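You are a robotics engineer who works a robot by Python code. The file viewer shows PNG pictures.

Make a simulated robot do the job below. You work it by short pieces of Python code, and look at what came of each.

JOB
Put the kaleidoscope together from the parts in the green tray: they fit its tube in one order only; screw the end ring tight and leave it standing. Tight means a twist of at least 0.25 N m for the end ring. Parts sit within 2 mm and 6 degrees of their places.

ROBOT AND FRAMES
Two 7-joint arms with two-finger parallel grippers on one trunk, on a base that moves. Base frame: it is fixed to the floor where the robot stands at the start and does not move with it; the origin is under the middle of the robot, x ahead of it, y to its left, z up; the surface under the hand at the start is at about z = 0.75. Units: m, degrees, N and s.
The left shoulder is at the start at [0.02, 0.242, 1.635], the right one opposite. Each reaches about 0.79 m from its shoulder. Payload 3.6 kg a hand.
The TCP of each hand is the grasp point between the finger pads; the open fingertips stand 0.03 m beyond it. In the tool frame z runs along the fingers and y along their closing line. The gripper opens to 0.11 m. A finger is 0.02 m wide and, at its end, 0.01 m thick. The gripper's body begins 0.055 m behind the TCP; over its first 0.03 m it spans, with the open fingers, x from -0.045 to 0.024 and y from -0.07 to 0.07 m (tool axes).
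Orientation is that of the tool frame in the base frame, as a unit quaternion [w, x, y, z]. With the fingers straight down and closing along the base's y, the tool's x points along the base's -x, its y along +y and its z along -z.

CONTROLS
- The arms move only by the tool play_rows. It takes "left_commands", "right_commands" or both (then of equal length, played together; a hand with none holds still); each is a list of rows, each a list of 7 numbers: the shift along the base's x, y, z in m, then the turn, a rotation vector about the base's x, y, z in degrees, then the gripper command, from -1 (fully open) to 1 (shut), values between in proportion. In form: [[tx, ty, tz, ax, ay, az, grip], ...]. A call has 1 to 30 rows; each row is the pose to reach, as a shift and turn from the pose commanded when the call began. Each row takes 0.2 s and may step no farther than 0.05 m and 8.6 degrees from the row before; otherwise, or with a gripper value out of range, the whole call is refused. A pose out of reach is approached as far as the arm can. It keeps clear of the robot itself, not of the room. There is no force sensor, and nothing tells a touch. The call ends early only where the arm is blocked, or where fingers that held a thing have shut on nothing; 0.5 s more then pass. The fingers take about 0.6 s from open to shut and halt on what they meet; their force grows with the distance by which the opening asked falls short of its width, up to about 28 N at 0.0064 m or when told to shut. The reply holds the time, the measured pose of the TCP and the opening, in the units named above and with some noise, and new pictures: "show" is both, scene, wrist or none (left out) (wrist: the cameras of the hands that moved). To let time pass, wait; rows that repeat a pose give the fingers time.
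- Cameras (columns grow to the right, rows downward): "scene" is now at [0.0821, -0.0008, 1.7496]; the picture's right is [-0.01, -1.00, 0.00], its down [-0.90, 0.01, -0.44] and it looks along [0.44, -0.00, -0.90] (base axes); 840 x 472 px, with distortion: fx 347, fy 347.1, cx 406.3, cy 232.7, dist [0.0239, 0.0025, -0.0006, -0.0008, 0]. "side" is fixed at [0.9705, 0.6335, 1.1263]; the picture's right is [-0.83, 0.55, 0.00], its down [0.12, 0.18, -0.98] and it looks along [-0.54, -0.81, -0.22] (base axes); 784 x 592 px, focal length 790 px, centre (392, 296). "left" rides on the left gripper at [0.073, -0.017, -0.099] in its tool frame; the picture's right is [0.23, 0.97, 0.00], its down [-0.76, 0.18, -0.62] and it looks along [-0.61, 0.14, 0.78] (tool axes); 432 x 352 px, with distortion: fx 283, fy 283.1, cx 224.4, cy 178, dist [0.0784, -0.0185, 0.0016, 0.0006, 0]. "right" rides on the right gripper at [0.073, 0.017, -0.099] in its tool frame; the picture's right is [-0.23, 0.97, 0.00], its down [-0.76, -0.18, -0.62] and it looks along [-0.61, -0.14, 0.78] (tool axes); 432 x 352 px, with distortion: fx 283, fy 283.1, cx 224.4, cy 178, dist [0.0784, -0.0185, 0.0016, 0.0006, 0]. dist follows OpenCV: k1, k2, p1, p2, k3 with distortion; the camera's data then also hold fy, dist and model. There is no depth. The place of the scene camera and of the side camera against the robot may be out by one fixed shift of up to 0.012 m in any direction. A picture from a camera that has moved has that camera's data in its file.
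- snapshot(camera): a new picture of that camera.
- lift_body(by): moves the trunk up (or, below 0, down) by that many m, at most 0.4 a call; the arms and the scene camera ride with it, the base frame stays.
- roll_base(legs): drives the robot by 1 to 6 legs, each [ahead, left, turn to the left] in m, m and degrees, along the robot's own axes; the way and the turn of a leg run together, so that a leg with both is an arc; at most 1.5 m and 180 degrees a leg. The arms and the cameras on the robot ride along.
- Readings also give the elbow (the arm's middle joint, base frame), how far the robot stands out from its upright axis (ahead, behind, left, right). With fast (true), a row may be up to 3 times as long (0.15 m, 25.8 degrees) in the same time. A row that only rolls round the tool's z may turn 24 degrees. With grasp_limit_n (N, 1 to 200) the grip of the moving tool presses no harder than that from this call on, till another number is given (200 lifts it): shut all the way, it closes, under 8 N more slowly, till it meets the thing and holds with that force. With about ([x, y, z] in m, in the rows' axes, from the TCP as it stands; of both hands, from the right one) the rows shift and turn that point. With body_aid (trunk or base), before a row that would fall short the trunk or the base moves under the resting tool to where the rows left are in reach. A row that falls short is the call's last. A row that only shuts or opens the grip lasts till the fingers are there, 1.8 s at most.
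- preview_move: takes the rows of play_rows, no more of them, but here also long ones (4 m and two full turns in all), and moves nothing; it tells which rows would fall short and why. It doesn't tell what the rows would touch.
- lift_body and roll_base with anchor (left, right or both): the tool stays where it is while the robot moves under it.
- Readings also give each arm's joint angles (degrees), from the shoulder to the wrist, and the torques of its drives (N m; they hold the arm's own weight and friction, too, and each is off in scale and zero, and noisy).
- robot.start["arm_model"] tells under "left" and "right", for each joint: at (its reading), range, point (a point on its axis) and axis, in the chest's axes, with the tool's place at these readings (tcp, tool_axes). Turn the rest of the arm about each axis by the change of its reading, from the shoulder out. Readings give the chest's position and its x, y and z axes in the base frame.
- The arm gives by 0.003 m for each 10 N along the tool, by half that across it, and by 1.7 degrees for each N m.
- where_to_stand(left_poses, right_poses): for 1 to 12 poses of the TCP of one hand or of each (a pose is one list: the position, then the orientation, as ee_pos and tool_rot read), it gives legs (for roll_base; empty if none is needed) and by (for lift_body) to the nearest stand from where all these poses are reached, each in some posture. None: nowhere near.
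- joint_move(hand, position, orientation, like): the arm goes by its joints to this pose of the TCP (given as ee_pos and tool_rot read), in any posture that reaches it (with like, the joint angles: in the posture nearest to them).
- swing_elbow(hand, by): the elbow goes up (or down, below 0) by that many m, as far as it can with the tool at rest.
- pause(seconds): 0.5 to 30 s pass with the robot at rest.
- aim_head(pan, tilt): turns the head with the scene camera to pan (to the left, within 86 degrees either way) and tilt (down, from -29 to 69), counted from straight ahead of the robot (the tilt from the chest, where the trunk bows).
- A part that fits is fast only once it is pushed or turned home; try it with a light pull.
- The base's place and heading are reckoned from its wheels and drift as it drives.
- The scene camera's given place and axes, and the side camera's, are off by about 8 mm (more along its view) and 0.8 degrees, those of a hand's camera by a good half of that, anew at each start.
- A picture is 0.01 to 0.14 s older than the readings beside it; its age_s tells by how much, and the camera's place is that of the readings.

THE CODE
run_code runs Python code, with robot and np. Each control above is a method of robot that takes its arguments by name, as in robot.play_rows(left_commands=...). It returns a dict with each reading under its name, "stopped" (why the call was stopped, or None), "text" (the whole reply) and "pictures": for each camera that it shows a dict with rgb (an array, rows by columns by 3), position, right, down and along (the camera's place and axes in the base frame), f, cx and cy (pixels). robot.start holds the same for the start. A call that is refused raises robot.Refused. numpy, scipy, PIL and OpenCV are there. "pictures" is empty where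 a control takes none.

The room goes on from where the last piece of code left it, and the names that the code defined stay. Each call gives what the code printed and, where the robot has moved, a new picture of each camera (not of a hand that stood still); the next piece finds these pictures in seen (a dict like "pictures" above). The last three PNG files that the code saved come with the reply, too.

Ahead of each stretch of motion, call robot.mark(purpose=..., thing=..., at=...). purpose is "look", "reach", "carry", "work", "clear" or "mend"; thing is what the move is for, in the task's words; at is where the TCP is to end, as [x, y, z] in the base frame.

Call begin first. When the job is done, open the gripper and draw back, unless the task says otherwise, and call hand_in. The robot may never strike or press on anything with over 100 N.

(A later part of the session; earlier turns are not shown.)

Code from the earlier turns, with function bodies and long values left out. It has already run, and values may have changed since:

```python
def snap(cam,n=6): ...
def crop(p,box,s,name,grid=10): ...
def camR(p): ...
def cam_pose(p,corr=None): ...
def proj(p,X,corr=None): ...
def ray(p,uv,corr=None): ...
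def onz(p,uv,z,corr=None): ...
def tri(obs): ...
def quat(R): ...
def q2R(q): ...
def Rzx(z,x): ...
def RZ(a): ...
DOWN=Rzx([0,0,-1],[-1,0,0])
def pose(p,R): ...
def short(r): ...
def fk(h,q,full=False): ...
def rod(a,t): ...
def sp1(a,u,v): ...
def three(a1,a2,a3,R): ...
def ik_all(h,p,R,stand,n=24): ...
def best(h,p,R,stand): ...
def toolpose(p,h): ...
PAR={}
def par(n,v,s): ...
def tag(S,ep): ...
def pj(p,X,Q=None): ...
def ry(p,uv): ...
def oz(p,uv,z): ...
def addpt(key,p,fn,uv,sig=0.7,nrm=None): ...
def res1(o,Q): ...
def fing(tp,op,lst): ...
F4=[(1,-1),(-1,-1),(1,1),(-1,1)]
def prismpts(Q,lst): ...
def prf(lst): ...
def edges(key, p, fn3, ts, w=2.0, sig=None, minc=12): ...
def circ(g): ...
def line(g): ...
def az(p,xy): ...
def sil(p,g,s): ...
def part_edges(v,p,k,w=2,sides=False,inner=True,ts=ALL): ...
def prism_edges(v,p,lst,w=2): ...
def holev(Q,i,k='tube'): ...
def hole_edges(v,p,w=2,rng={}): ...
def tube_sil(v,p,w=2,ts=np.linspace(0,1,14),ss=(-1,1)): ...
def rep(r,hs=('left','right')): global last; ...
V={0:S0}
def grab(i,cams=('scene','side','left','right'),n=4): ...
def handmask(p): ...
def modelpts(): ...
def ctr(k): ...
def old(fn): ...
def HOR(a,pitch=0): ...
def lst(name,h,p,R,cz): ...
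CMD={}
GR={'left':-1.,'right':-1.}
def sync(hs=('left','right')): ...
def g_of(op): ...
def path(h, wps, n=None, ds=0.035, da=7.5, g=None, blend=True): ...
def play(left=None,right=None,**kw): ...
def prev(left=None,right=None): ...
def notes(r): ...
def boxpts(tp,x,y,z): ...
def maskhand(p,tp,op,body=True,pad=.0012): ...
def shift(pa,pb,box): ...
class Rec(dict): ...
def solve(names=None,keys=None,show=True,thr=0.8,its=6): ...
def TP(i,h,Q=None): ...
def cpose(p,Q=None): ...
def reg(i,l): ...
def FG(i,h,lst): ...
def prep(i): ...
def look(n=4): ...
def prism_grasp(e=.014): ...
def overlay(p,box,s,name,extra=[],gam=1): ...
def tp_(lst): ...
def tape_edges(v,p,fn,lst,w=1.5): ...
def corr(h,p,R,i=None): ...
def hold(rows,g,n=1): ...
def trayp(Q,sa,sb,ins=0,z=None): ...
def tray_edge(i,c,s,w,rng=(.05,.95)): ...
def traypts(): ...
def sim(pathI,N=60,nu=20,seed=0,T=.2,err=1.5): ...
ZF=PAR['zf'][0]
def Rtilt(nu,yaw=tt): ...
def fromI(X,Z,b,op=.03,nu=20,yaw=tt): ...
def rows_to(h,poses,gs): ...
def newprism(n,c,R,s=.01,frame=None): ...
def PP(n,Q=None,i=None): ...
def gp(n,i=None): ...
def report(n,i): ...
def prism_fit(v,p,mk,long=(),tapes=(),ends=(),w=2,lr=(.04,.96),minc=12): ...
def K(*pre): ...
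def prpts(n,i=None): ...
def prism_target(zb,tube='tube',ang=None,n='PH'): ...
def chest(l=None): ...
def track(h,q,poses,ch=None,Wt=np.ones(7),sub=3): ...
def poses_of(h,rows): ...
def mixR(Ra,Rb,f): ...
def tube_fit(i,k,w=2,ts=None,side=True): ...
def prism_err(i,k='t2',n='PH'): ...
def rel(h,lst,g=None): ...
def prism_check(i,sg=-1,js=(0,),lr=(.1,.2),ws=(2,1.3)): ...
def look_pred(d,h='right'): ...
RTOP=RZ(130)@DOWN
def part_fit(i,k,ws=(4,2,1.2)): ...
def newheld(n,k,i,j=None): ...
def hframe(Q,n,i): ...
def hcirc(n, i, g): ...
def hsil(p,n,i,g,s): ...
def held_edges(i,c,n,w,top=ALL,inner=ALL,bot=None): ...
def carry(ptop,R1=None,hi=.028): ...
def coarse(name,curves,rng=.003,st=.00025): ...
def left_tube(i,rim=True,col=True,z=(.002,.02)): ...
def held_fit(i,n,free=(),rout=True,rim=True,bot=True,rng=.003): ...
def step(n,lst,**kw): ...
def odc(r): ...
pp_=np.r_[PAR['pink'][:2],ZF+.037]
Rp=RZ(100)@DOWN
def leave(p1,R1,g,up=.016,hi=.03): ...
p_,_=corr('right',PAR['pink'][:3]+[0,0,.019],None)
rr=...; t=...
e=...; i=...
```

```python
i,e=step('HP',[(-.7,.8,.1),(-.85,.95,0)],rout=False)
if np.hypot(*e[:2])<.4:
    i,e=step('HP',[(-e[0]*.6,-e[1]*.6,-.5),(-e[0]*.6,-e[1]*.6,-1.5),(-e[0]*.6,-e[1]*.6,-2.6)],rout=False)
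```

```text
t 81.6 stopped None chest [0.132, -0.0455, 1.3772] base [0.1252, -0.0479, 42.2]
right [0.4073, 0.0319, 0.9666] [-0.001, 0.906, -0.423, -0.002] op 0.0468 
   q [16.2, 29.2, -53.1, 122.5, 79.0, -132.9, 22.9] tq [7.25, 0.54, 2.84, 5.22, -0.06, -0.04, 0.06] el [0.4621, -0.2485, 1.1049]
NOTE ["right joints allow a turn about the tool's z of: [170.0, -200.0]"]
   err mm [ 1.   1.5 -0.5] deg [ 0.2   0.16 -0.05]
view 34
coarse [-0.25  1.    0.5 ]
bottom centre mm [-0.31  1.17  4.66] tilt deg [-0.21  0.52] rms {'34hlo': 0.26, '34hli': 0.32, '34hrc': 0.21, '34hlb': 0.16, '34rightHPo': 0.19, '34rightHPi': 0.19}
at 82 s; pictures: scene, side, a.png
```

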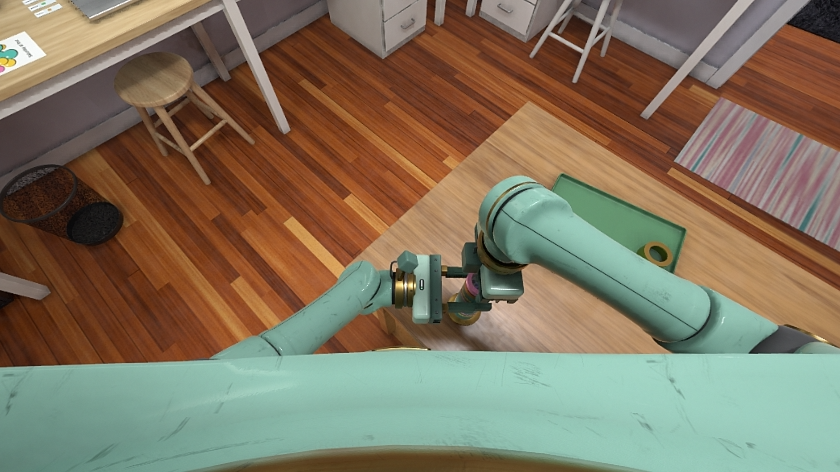

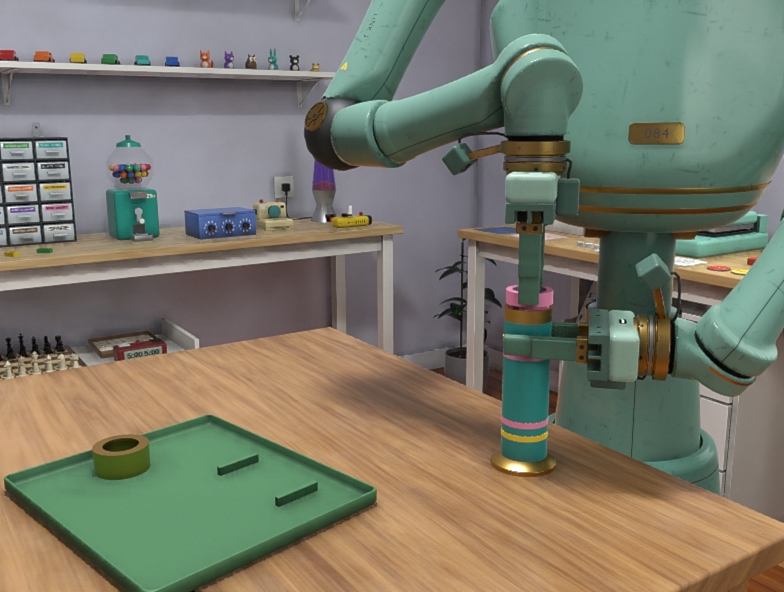

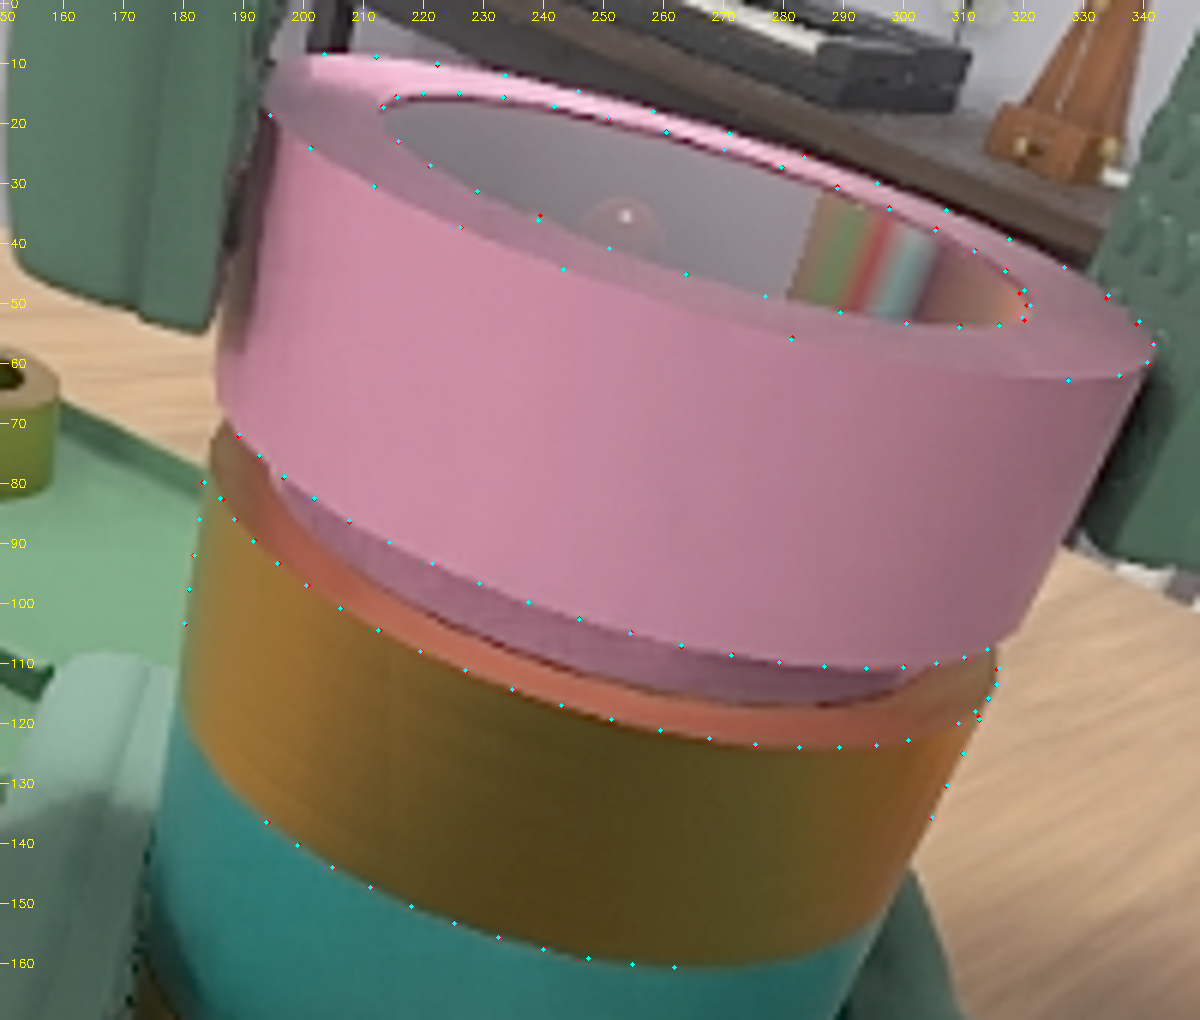

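```python
from PIL import Image
import cv2
def big(p,box,s,name,g=.7):
    im=np.clip(p['rgb'],0,255).astype(np.float32)[box[1]:box[3],box[0]:box[2]]
    im=(255*(im/255)**g).astype(np.uint8)
    im=cv2.resize(im,None,fx=s,fy=s,interpolation=cv2.INTER_CUBIC)
    Image.fromarray(im).save(name)
big(V[34]['left'],(0,0,432,352),2.5,'a.png')
big(V[34]['right'],(0,0,432,352),2.5,'b.png')
big(V[34]['side'],(300,150,700,500),3,'c.png')
```

```text
at 82 s; pictures: a.png, b.png, c.png
```

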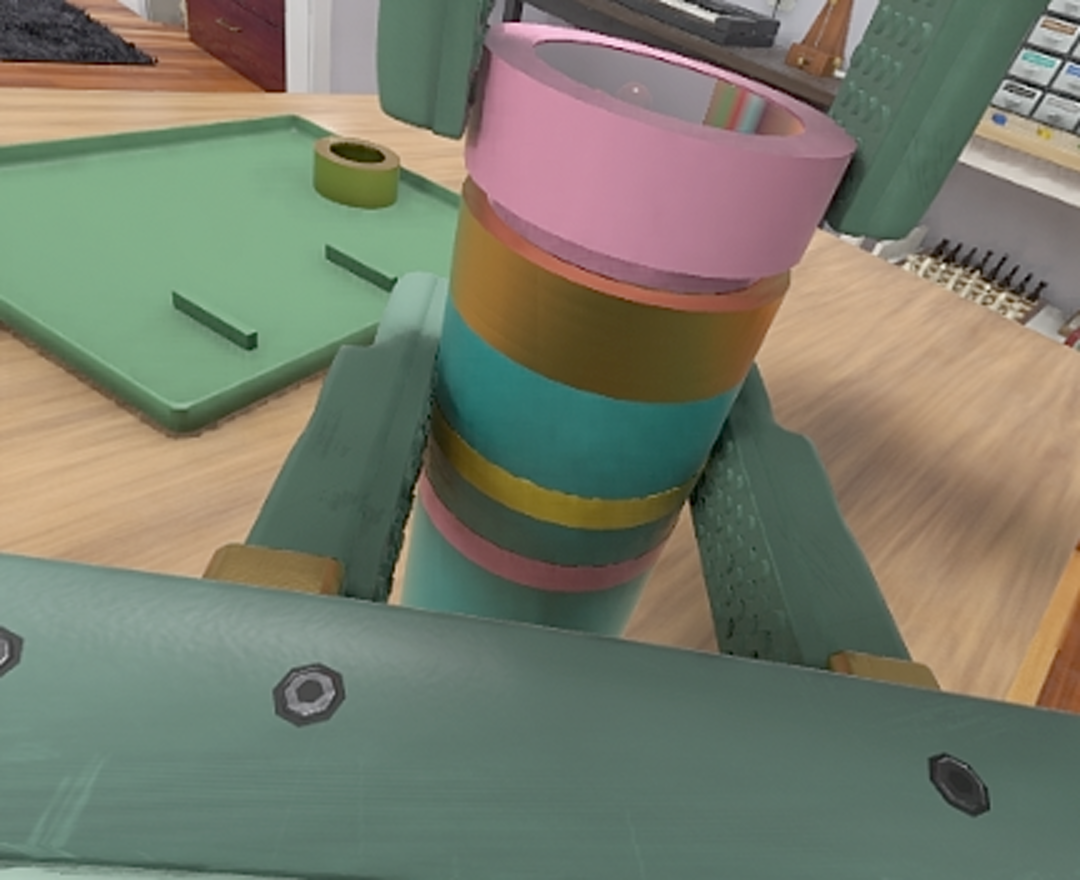

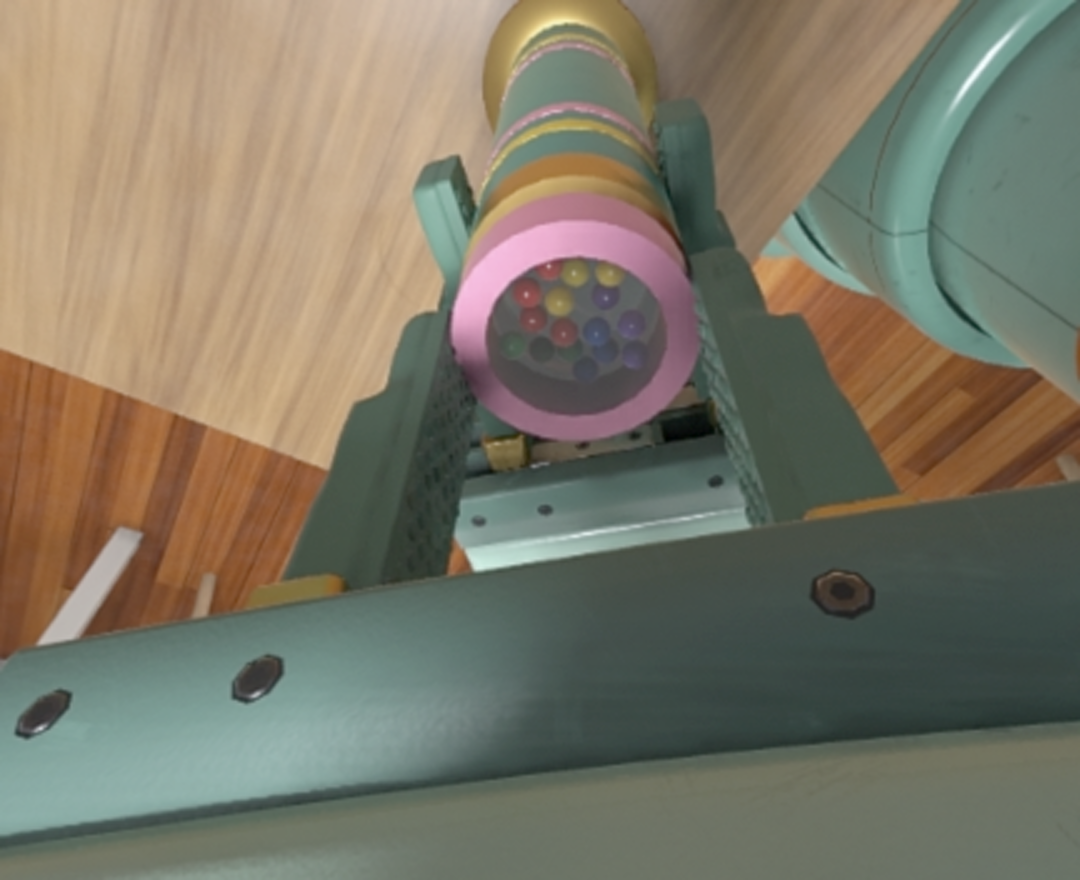

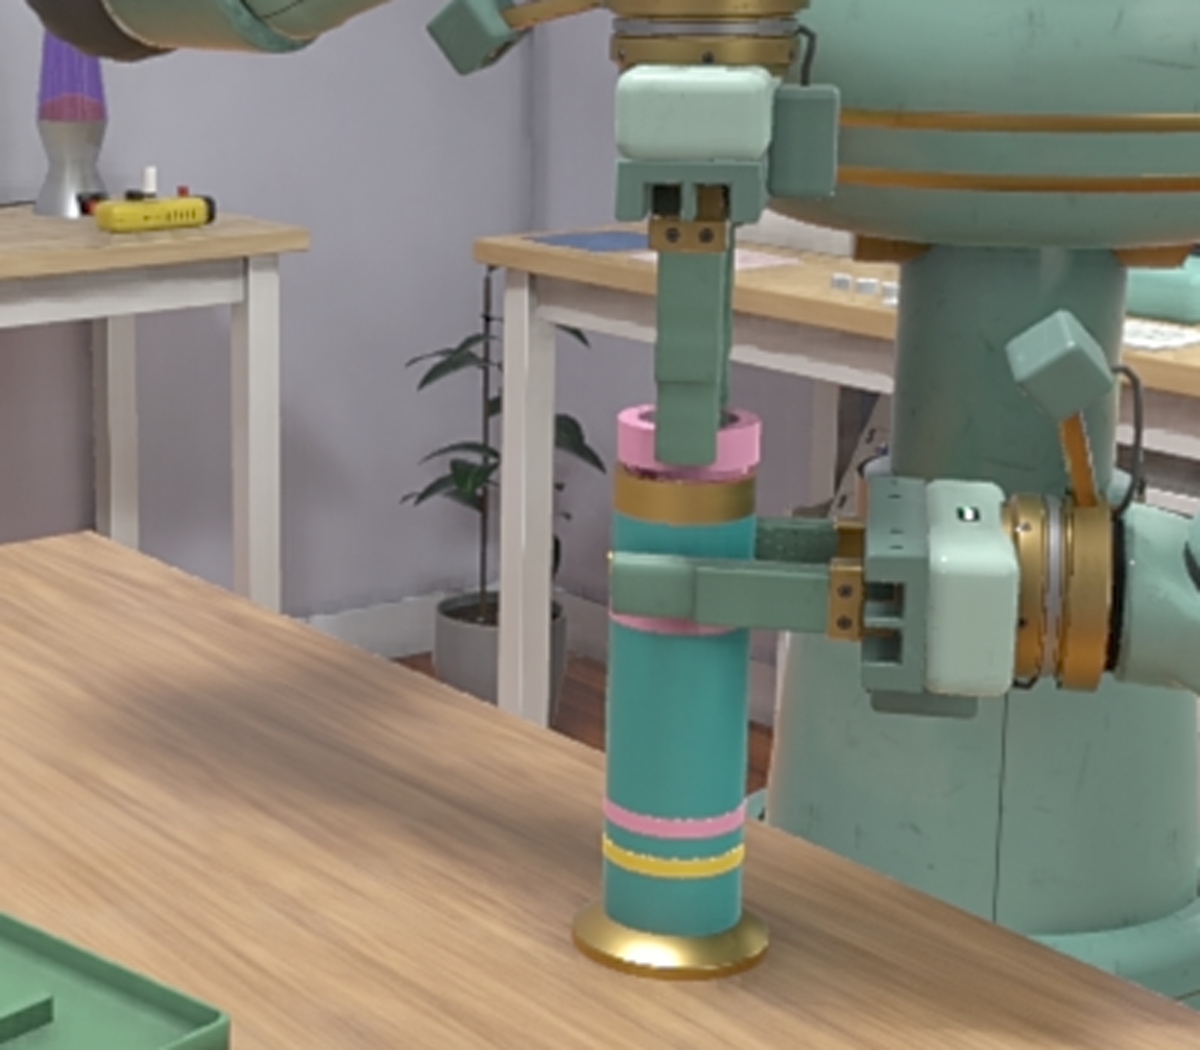

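```python
robot.mark(purpose='carry',thing='bead cell (pink) onto the tube',at=[0.407,0.030,0.962])
i,e=step('HP',[(0,0,-.6),(0,-.05,-1.3)],rout=False)
```

```text
t 82.4 stopped None chest [0.1321, -0.0454, 1.3772] base [0.1252, -0.0479, 42.2]
right [0.4072, 0.0299, 0.9662] [-0.001, 0.906, -0.423, -0.002] op 0.0468 
   q [16.0, 29.4, -53.0, 122.5, 78.7, -132.5, 22.6] tq [6.65, 0.49, 2.98, 5.2, -0.06, 0.01, 0.02] el [0.4627, -0.2494, 1.1082]
NOTE ["right joints allow a turn about the tool's z of: [170.0, -200.0]"]
   err mm [ 0.9 -0.4  0.4] deg [ 0.2   0.16 -0.05]
view 35
coarse [ 0.25 -1.25  0.5 ]
bottom centre mm [-0.15  0.07  3.89] tilt deg [-0.19  0.53] rms {'35hlo': 0.34, '35hli': 0.29, '35hrc': 0.17, '35hlb': 0.15, '35rightHPo': 0.1, '35rightHPi': 0.19}
at 82 s; pictures: scene, left, side, a.png
```

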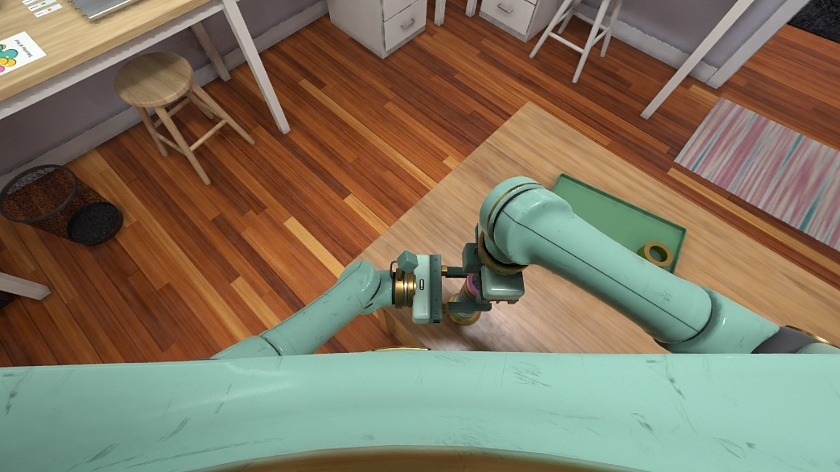

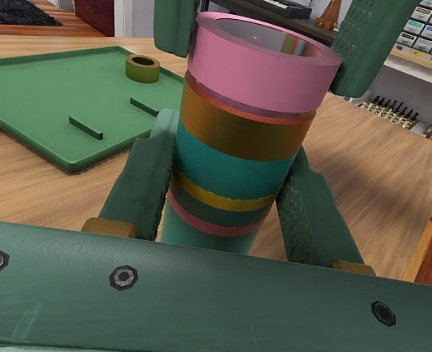

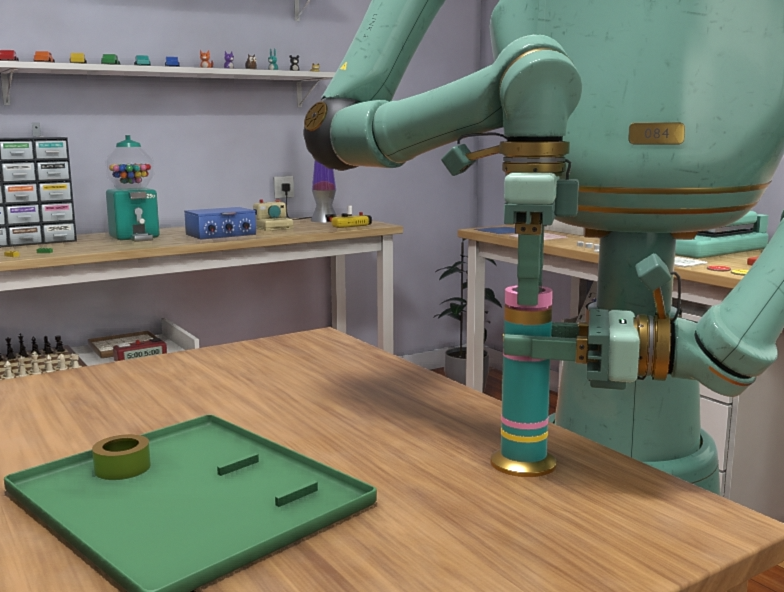

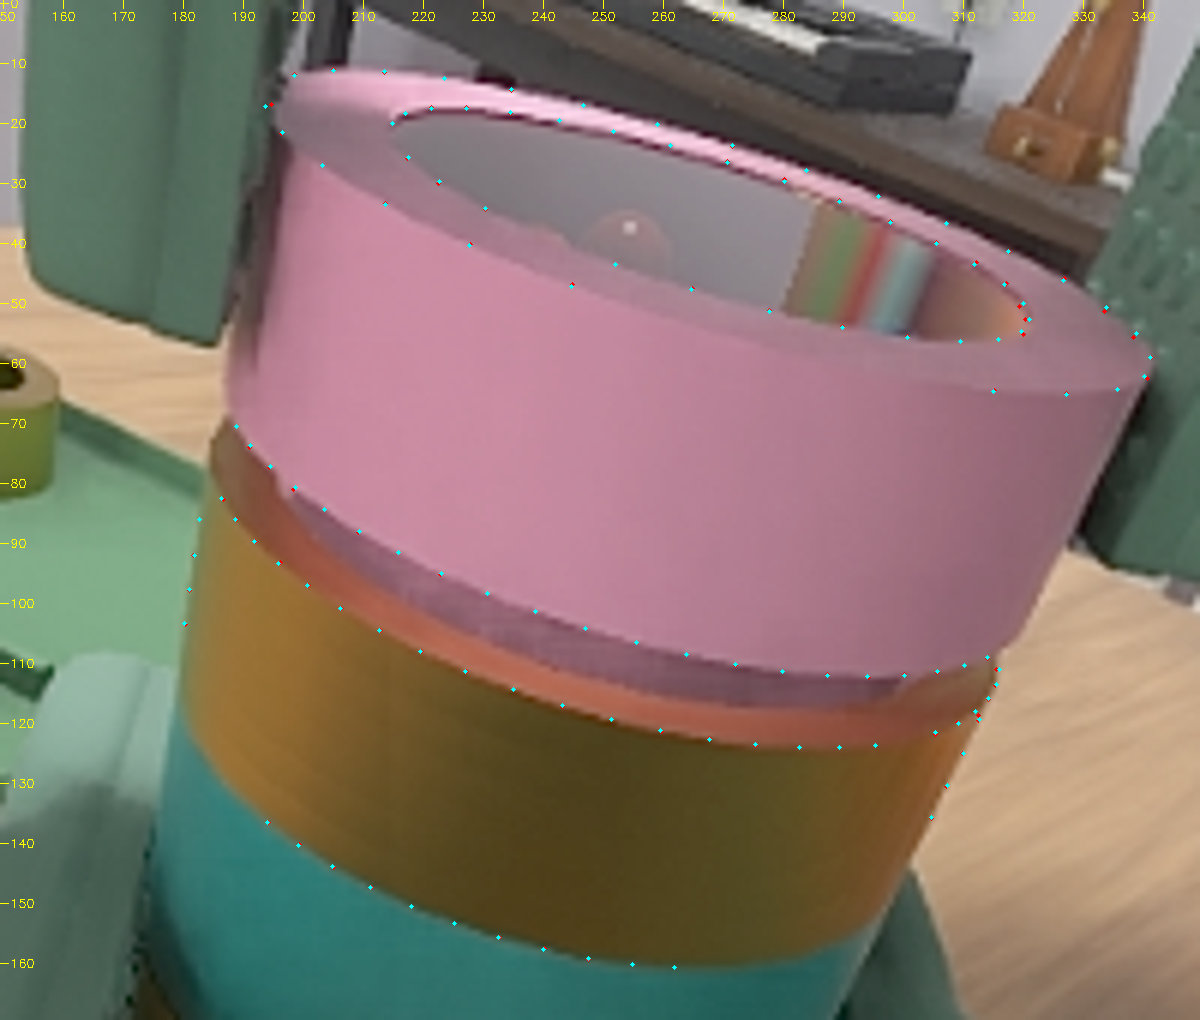

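```python
i,e=step('HP',[(0,0,-.7),(0,0,-1.5),(0,0,-2.5)],rout=False)
```

```text
t 83.3 stopped None chest [0.132, -0.0455, 1.3772] base [0.1252, -0.0479, 42.2]
right [0.4063, 0.0303, 0.9616] [-0.001, 0.906, -0.423, -0.001] op 0.0468 
   q [15.7, 29.3, -53.0, 122.2, 77.7, -131.8, 21.9] tq [6.14, 1.44, 2.7, 5.63, 0.03, 0.1, -0.02] el [0.4615, -0.253, 1.1031]
NOTE ["right joints allow a turn about the tool's z of: [180.0, -200.0]"]
   err mm [ 0.  -0.  -1.7] deg [ 0.15  0.06 -0.05]
view 36
coarse [-0.25  0.   -0.25]
bottom centre mm [-0.13 -0.13  1.03] tilt deg [-0.11  0.49] rms {'36hlo': 0.27, '36hli': 0.26, '36hrc': 0.2, '36hlb': 0.11, '36rightHPo': 0.13, '36rightHPi': 0.18}
at 83 s; pictures: scene, side, a.png
```

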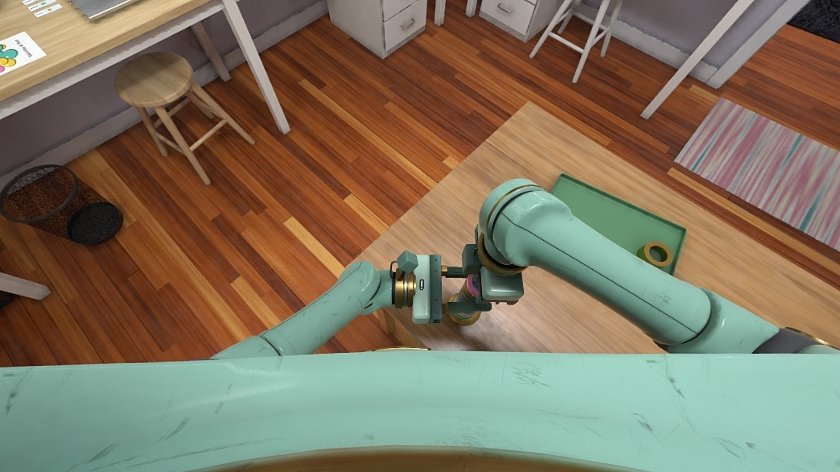

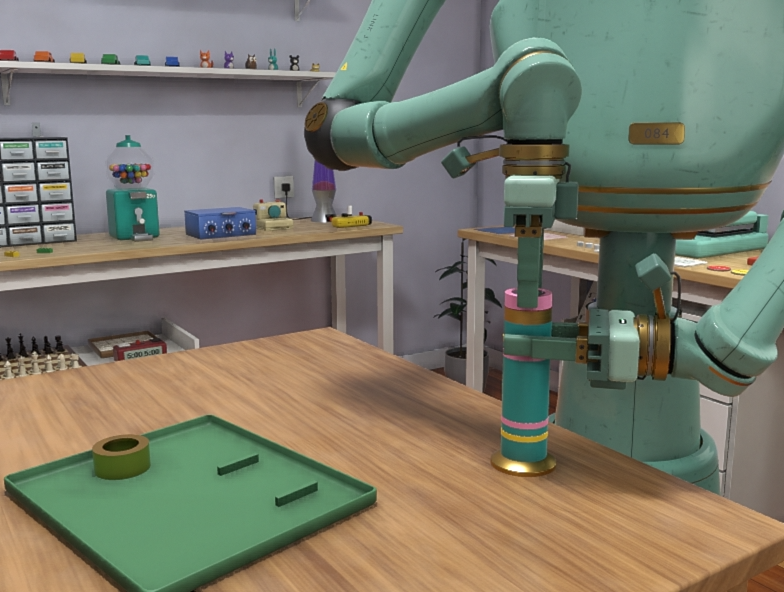

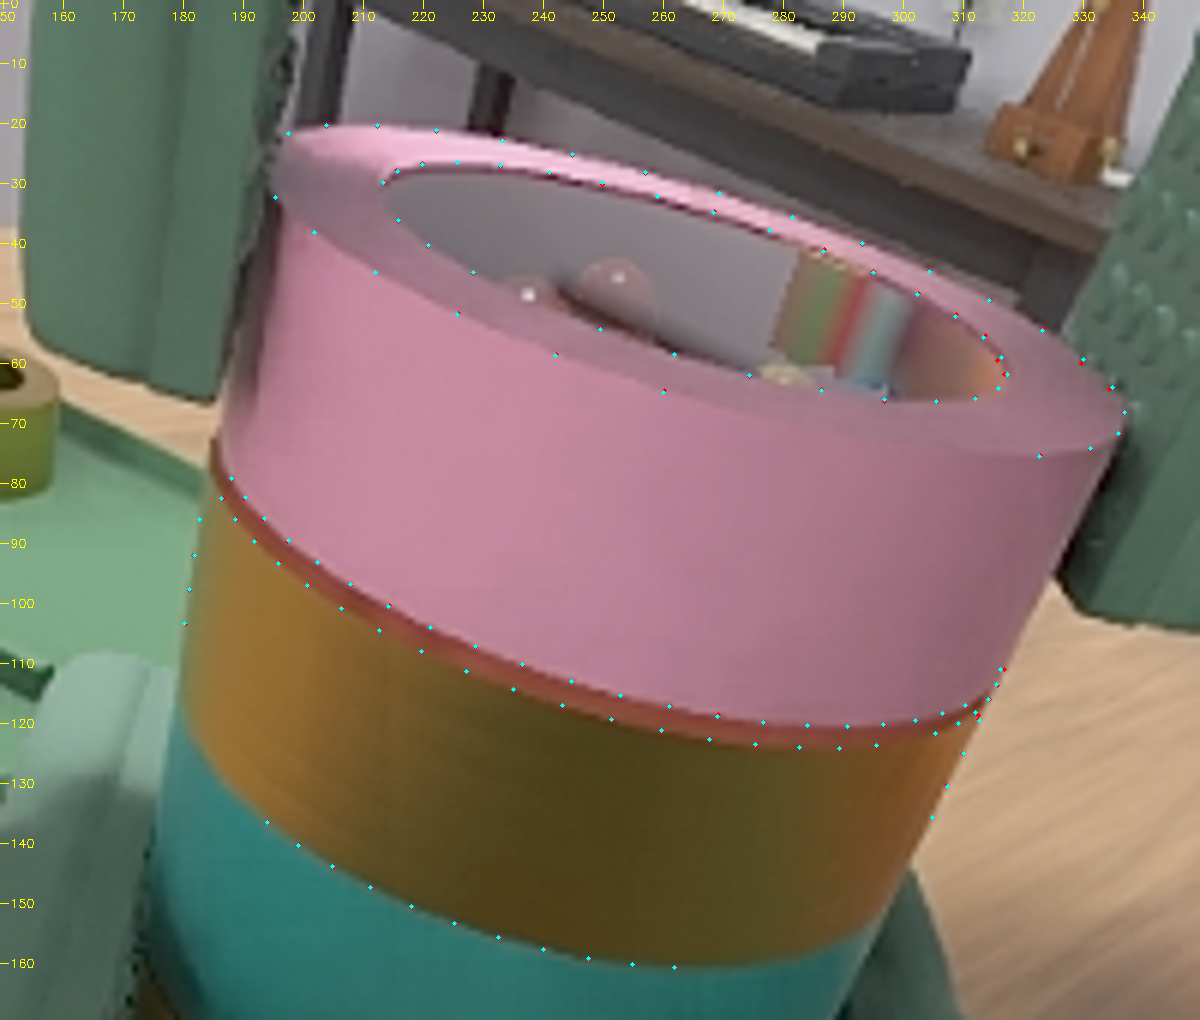

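```python
robot.mark(purpose='work',thing='bead cell (pink): press home on the tube',at=[0.407,0.030,0.961])
i,e=step('HP',[(0,0,-1.2),(0,0,-2.5)],rout=False,rim=False)
print(robot.start['arm_model']['right'])
print(last['text'])
```

```text
t 83.9 stopped None chest [0.132, -0.0455, 1.3773] base [0.1252, -0.0479, 42.2]
right [0.4053, 0.0287, 0.9612] [-0.001, 0.906, -0.423, 0.0] op 0.0468 
   q [15.7, 29.2, -53.2, 121.9, 77.5, -131.7, 21.8] tq [4.68, 1.26, 1.8, 4.66, 0.21, 0.21, 0.04] el [0.4585, -0.2522, 1.1051]
NOTE ["right joints allow a turn about the tool's z of: [180.0, -200.0]"]
   err mm [-1.  -1.6  0.4] deg [ 0.1  -0.05 -0.05]
view 37
coarse [-0.25  0.75  1.75]
bottom centre mm [-0.34  0.45  0.18] tilt deg [-0.02  0.44] rms {'37hlo': 0.28, '37hli': 0.28, '37hrc': 0.17, '37hlb': 0.16, '37rightHPo': 0.11, '37rightHPi': 0.19}
{'at': [4.24, 1.95, -8.74, 83.77, 36.26, -106.26, 42.17], 'range': [[-66.0, 170.0], [-23.0, 147.0], [-147.0, 147.0], [2.0, 144.0], [-164.0, 164.0], [-164.0, 164.0], [-172.0, 172.0]], 'point': [[0.0195, -0.1736, 0.0003], [0.0195, -0.2417, 0.0003], [0.0265, -0.2448, -0.093], [0.0715, -0.2479, -0.3087], [0.1616, -0.2358, -0.3415], [0.3551, -0.2069, -0.3494], [0.3551, -0.2069, -0.4044]], 'axis': [[0.0, -1.0, 0.0], [-0.9972, 0.0, -0.0743], [0.0742, -0.0341, -0.9967], [0.149, -0.9878, 0.0449], [0.9883, 0.1472, -0.0403], [0.5813, -0.6419, -0.5001], [-0.0001, -0.0002, -1.0]], 'slides': [False, False, False, False, False, False, False], 'tcp': [0.3551, -0.207, -0.5394], 'tool_axes': [[-1.0, 0.0, 0.0001], [0.0, 1.0, -0.0002], [-0.0001, -0.0002, -1.0]]}
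t: 83.9
left_ee_pos: [0.4023, 0.0351, 0.892]
left_tool_rot: [0.3, 0.642, -0.296, 0.64]
left_opening: 0.0472
left_joint angles: [10.0, -1.9, -42.8, 50.2, 136.6, -69.0, 70.4]
left_joint torques: [6.6, -4.46, -0.67, 5.8, 0.55, -0.3, 0.24]
left_elbow: [0.0534, 0.1707, 1.0698]
right_ee_pos: [0.4053, 0.0287, 0.9612]
right_tool_rot: [-0.001, 0.906, -0.423, 0.0]
right_opening: 0.0468
right_joint angles: [15.7, 29.2, -53.2, 121.9, 77.5, -131.7, 21.8]
right_joint torques: [4.68, 1.26, 1.8, 4.66, 0.21, 0.21, 0.04]
right_elbow: [0.4585, -0.2522, 1.1051]
right joints allow a turn about the tool's z of: [180.0, -200.0]
trunk travel left (down, up): [-0.49, 0.273]
robot x, y, heading: [0.1252, -0.0479, 42.2]
stands out: [0.326, 0.327, 0.305, 0.447]
chest position: [0.132, -0.0455, 1.3773]
chest axes: [[0.74, 0.6718, -0.0311], [-0.6722, 0.7404, 0.0], [0.0231, 0.0209, 0.9995]]
head pan, tilt: [-0.6, 64.0]
at 84 s; pictures: scene, left, side, a.png
```

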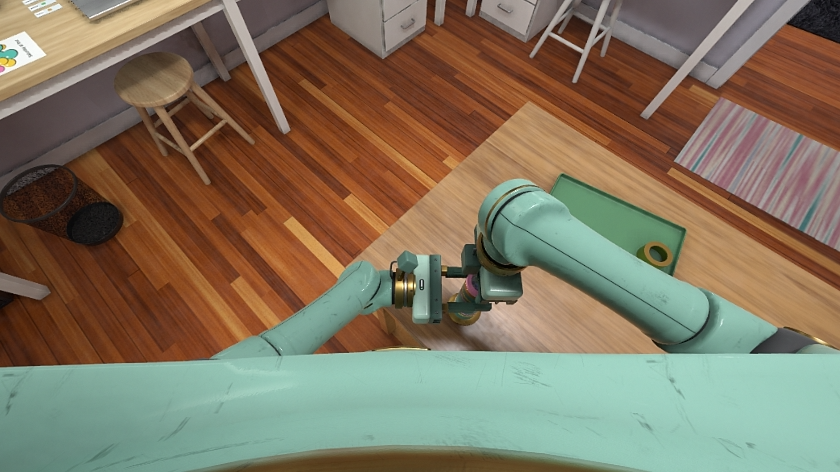

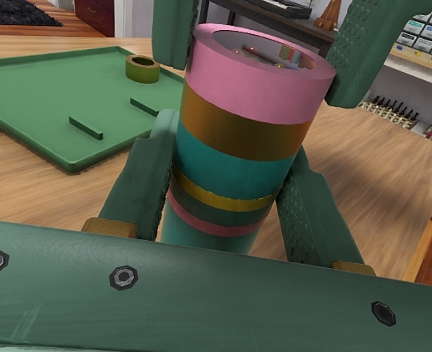

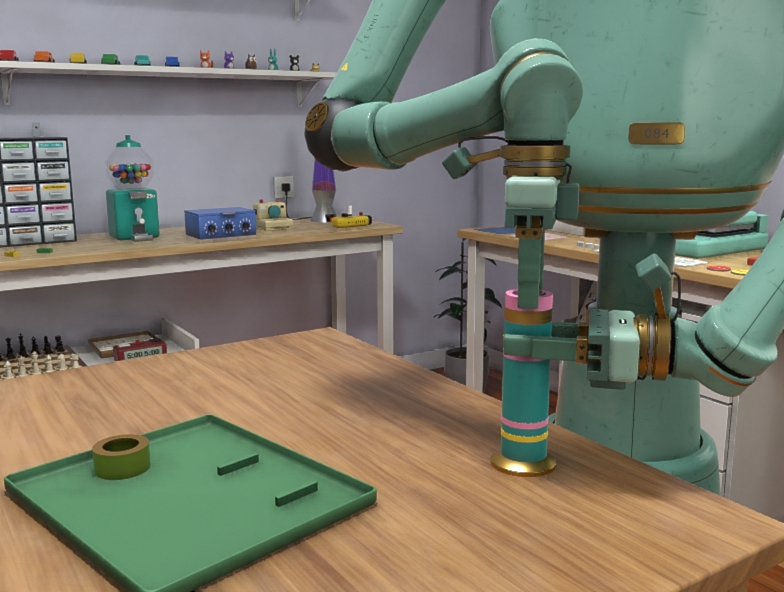

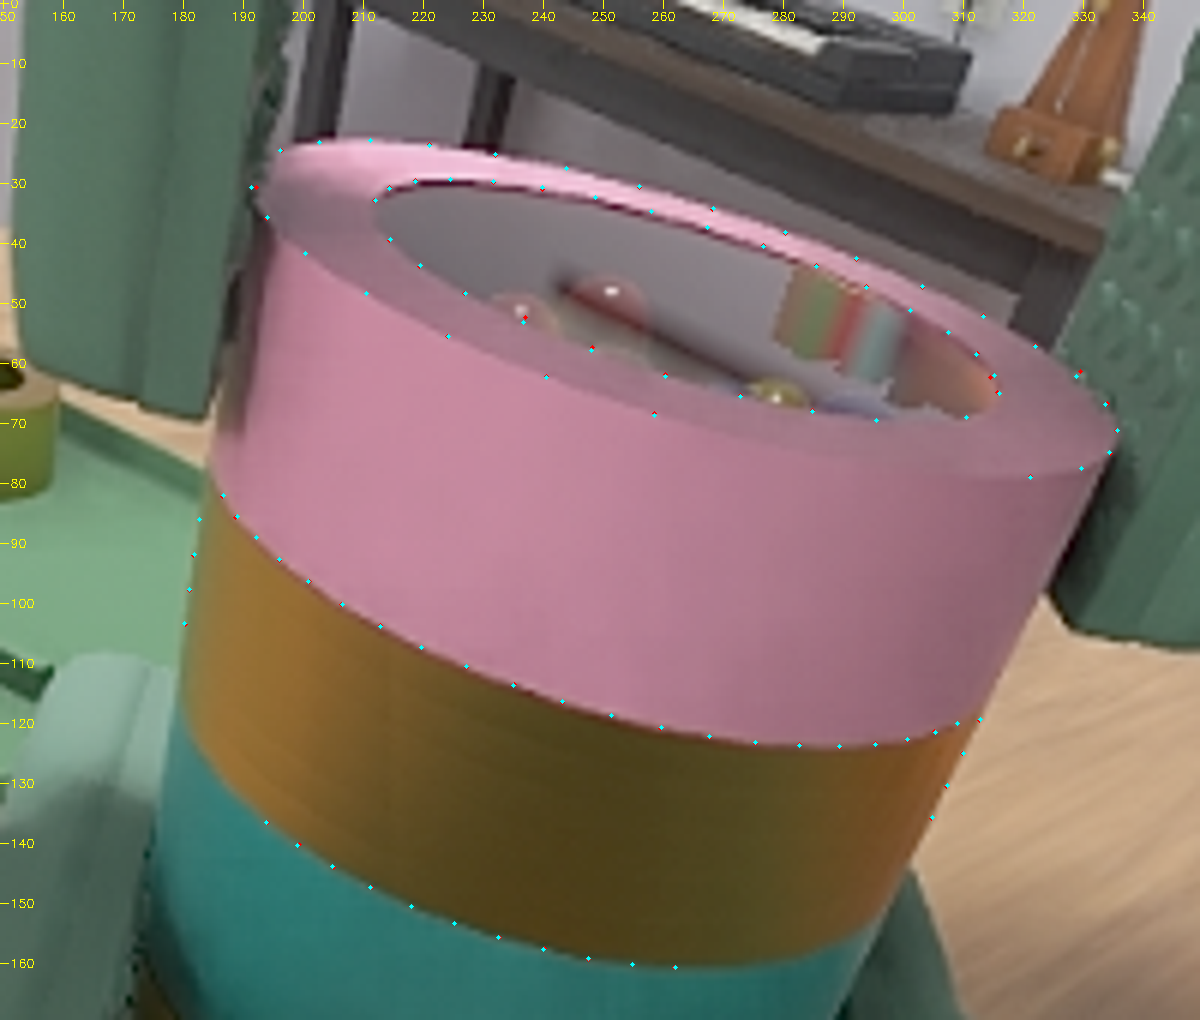

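```python
print(PAR['ring'],[k for k in PAR if not k.startswith('s_')])
q0=np.array(last['right_joint angles'])
for yaw in (180,200,220):
    R1=RZ(yaw)@DOWN;p1=np.array([PAR['ring'][0],PAR['ring'][1],0.848])
    c0,R0=CMD['right'];d=p1-c0;d[2]=0;u=d/np.linalg.norm(d)
    rows=path('right',[(c0+[0,0,.022],R0),(c0+u*.05+[0,0,.024],mixR(R0,R1,.1)),(c0+u*.14+[0,0,.0],mixR(R0,R1,.35)),(p1+[0,0,.03]-u*.04,mixR(R0,R1,.95)),(p1,R1)],ds=.035,g=g_of(.082))
    tr=track('right',q0,poses_of('right',rows))
    print(yaw,len(rows));[print('  ',q.round(0),E.round(2)) for q,E in tr[::3]+[tr[-1]]]
    prev(right=rows)
g=GR['right']
print('sweep back');prev(right=[[0,0,.02,0,0,a,g] for a in range(20,201,20)])
print('sweep fwd');prev(right=[[0,0,-.007,0,0,-a,g] for a in range(20,181,20)])
print('sweep back low');prev(right=[[0,0,-.007,0,0,a,g] for a in range(20,201,20)])
```

```text
[ 0.7722 -0.2121  0.7813  0.029   0.0185] ['c_scene', 'c_side', 'c_left', 'c_right', 'drift', 'fing', 'zf', 'prism', 'ring', 'orange', 'pink', 'tube', 'zt', 'r1', 'r2', 'step', 'hole', 'foot', 'tape', 'tray', 'P9', 'P10', 'P12', 'PH', 't2', 'HO', 'd_HO', 'collar', 'od', 'HP', 'd_HP']
180 15
   [  17.   30.  -53.  124.   81. -135.   25.] [ 0.47 -0.25  1.11]
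   [  13.   43.  -42.  123.   81. -121.   -5.] [ 0.49 -0.31  1.14]
   [   7.   52.  -33.  112.   78. -103.  -42.] [ 0.5  -0.36  1.18]
   [  7.  55. -28.  95.  79. -90. -77.] [ 0.51 -0.37  1.19]
   [  14.   52.  -26.   69.   80.  -82. -114.] [ 0.52 -0.34  1.18]
   [  23.   46.  -26.   47.   78.  -77. -133.] [ 0.53 -0.3   1.17]
every row is in reach
200 15
   [  17.   30.  -53.  124.   81. -135.   25.] [ 0.47 -0.25  1.11]
   [  13.   43.  -42.  123.   81. -121.  -10.] [ 0.49 -0.31  1.14]
   [   8.   53.  -34.  112.   78. -102.  -52.] [ 0.5  -0.36  1.18]
   [  7.  56. -29.  95.  79. -89. -91.] [ 0.51 -0.37  1.19]
   [  15.   52.  -27.   69.   81.  -81. -132.] [ 0.52 -0.34  1.19]
   [  23.   46.  -27.   47.   79.  -76. -153.] [ 0.53 -0.3   1.18]
every row is in reach
220 16
   [  17.   30.  -53.  124.   81. -135.   25.] [ 0.47 -0.25  1.11]
   [  14.   42.  -44.  124.   81. -123.  -10.] [ 0.49 -0.31  1.14]
   [   9.   51.  -36.  115.   78. -105.  -52.] [ 0.5  -0.35  1.17]
   [  8.  56. -31. 100.  79. -91. -94.] [ 0.51 -0.37  1.19]
   [  12.   55.  -29.   78.   81.  -82. -137.] [ 0.52 -0.35  1.19]
   [  24.   46.  -29.   47.   80.  -76. -173.] [ 0.53 -0.3   1.18]
   [  24.   46.  -29.   47.   80.  -76. -173.] [ 0.53 -0.3   1.18]
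every row is in reach
sweep back
every row is in reach
sweep fwd
every row is in reach
sweep back low
every row is in reach
at 84 s; pictures: scene, side
```

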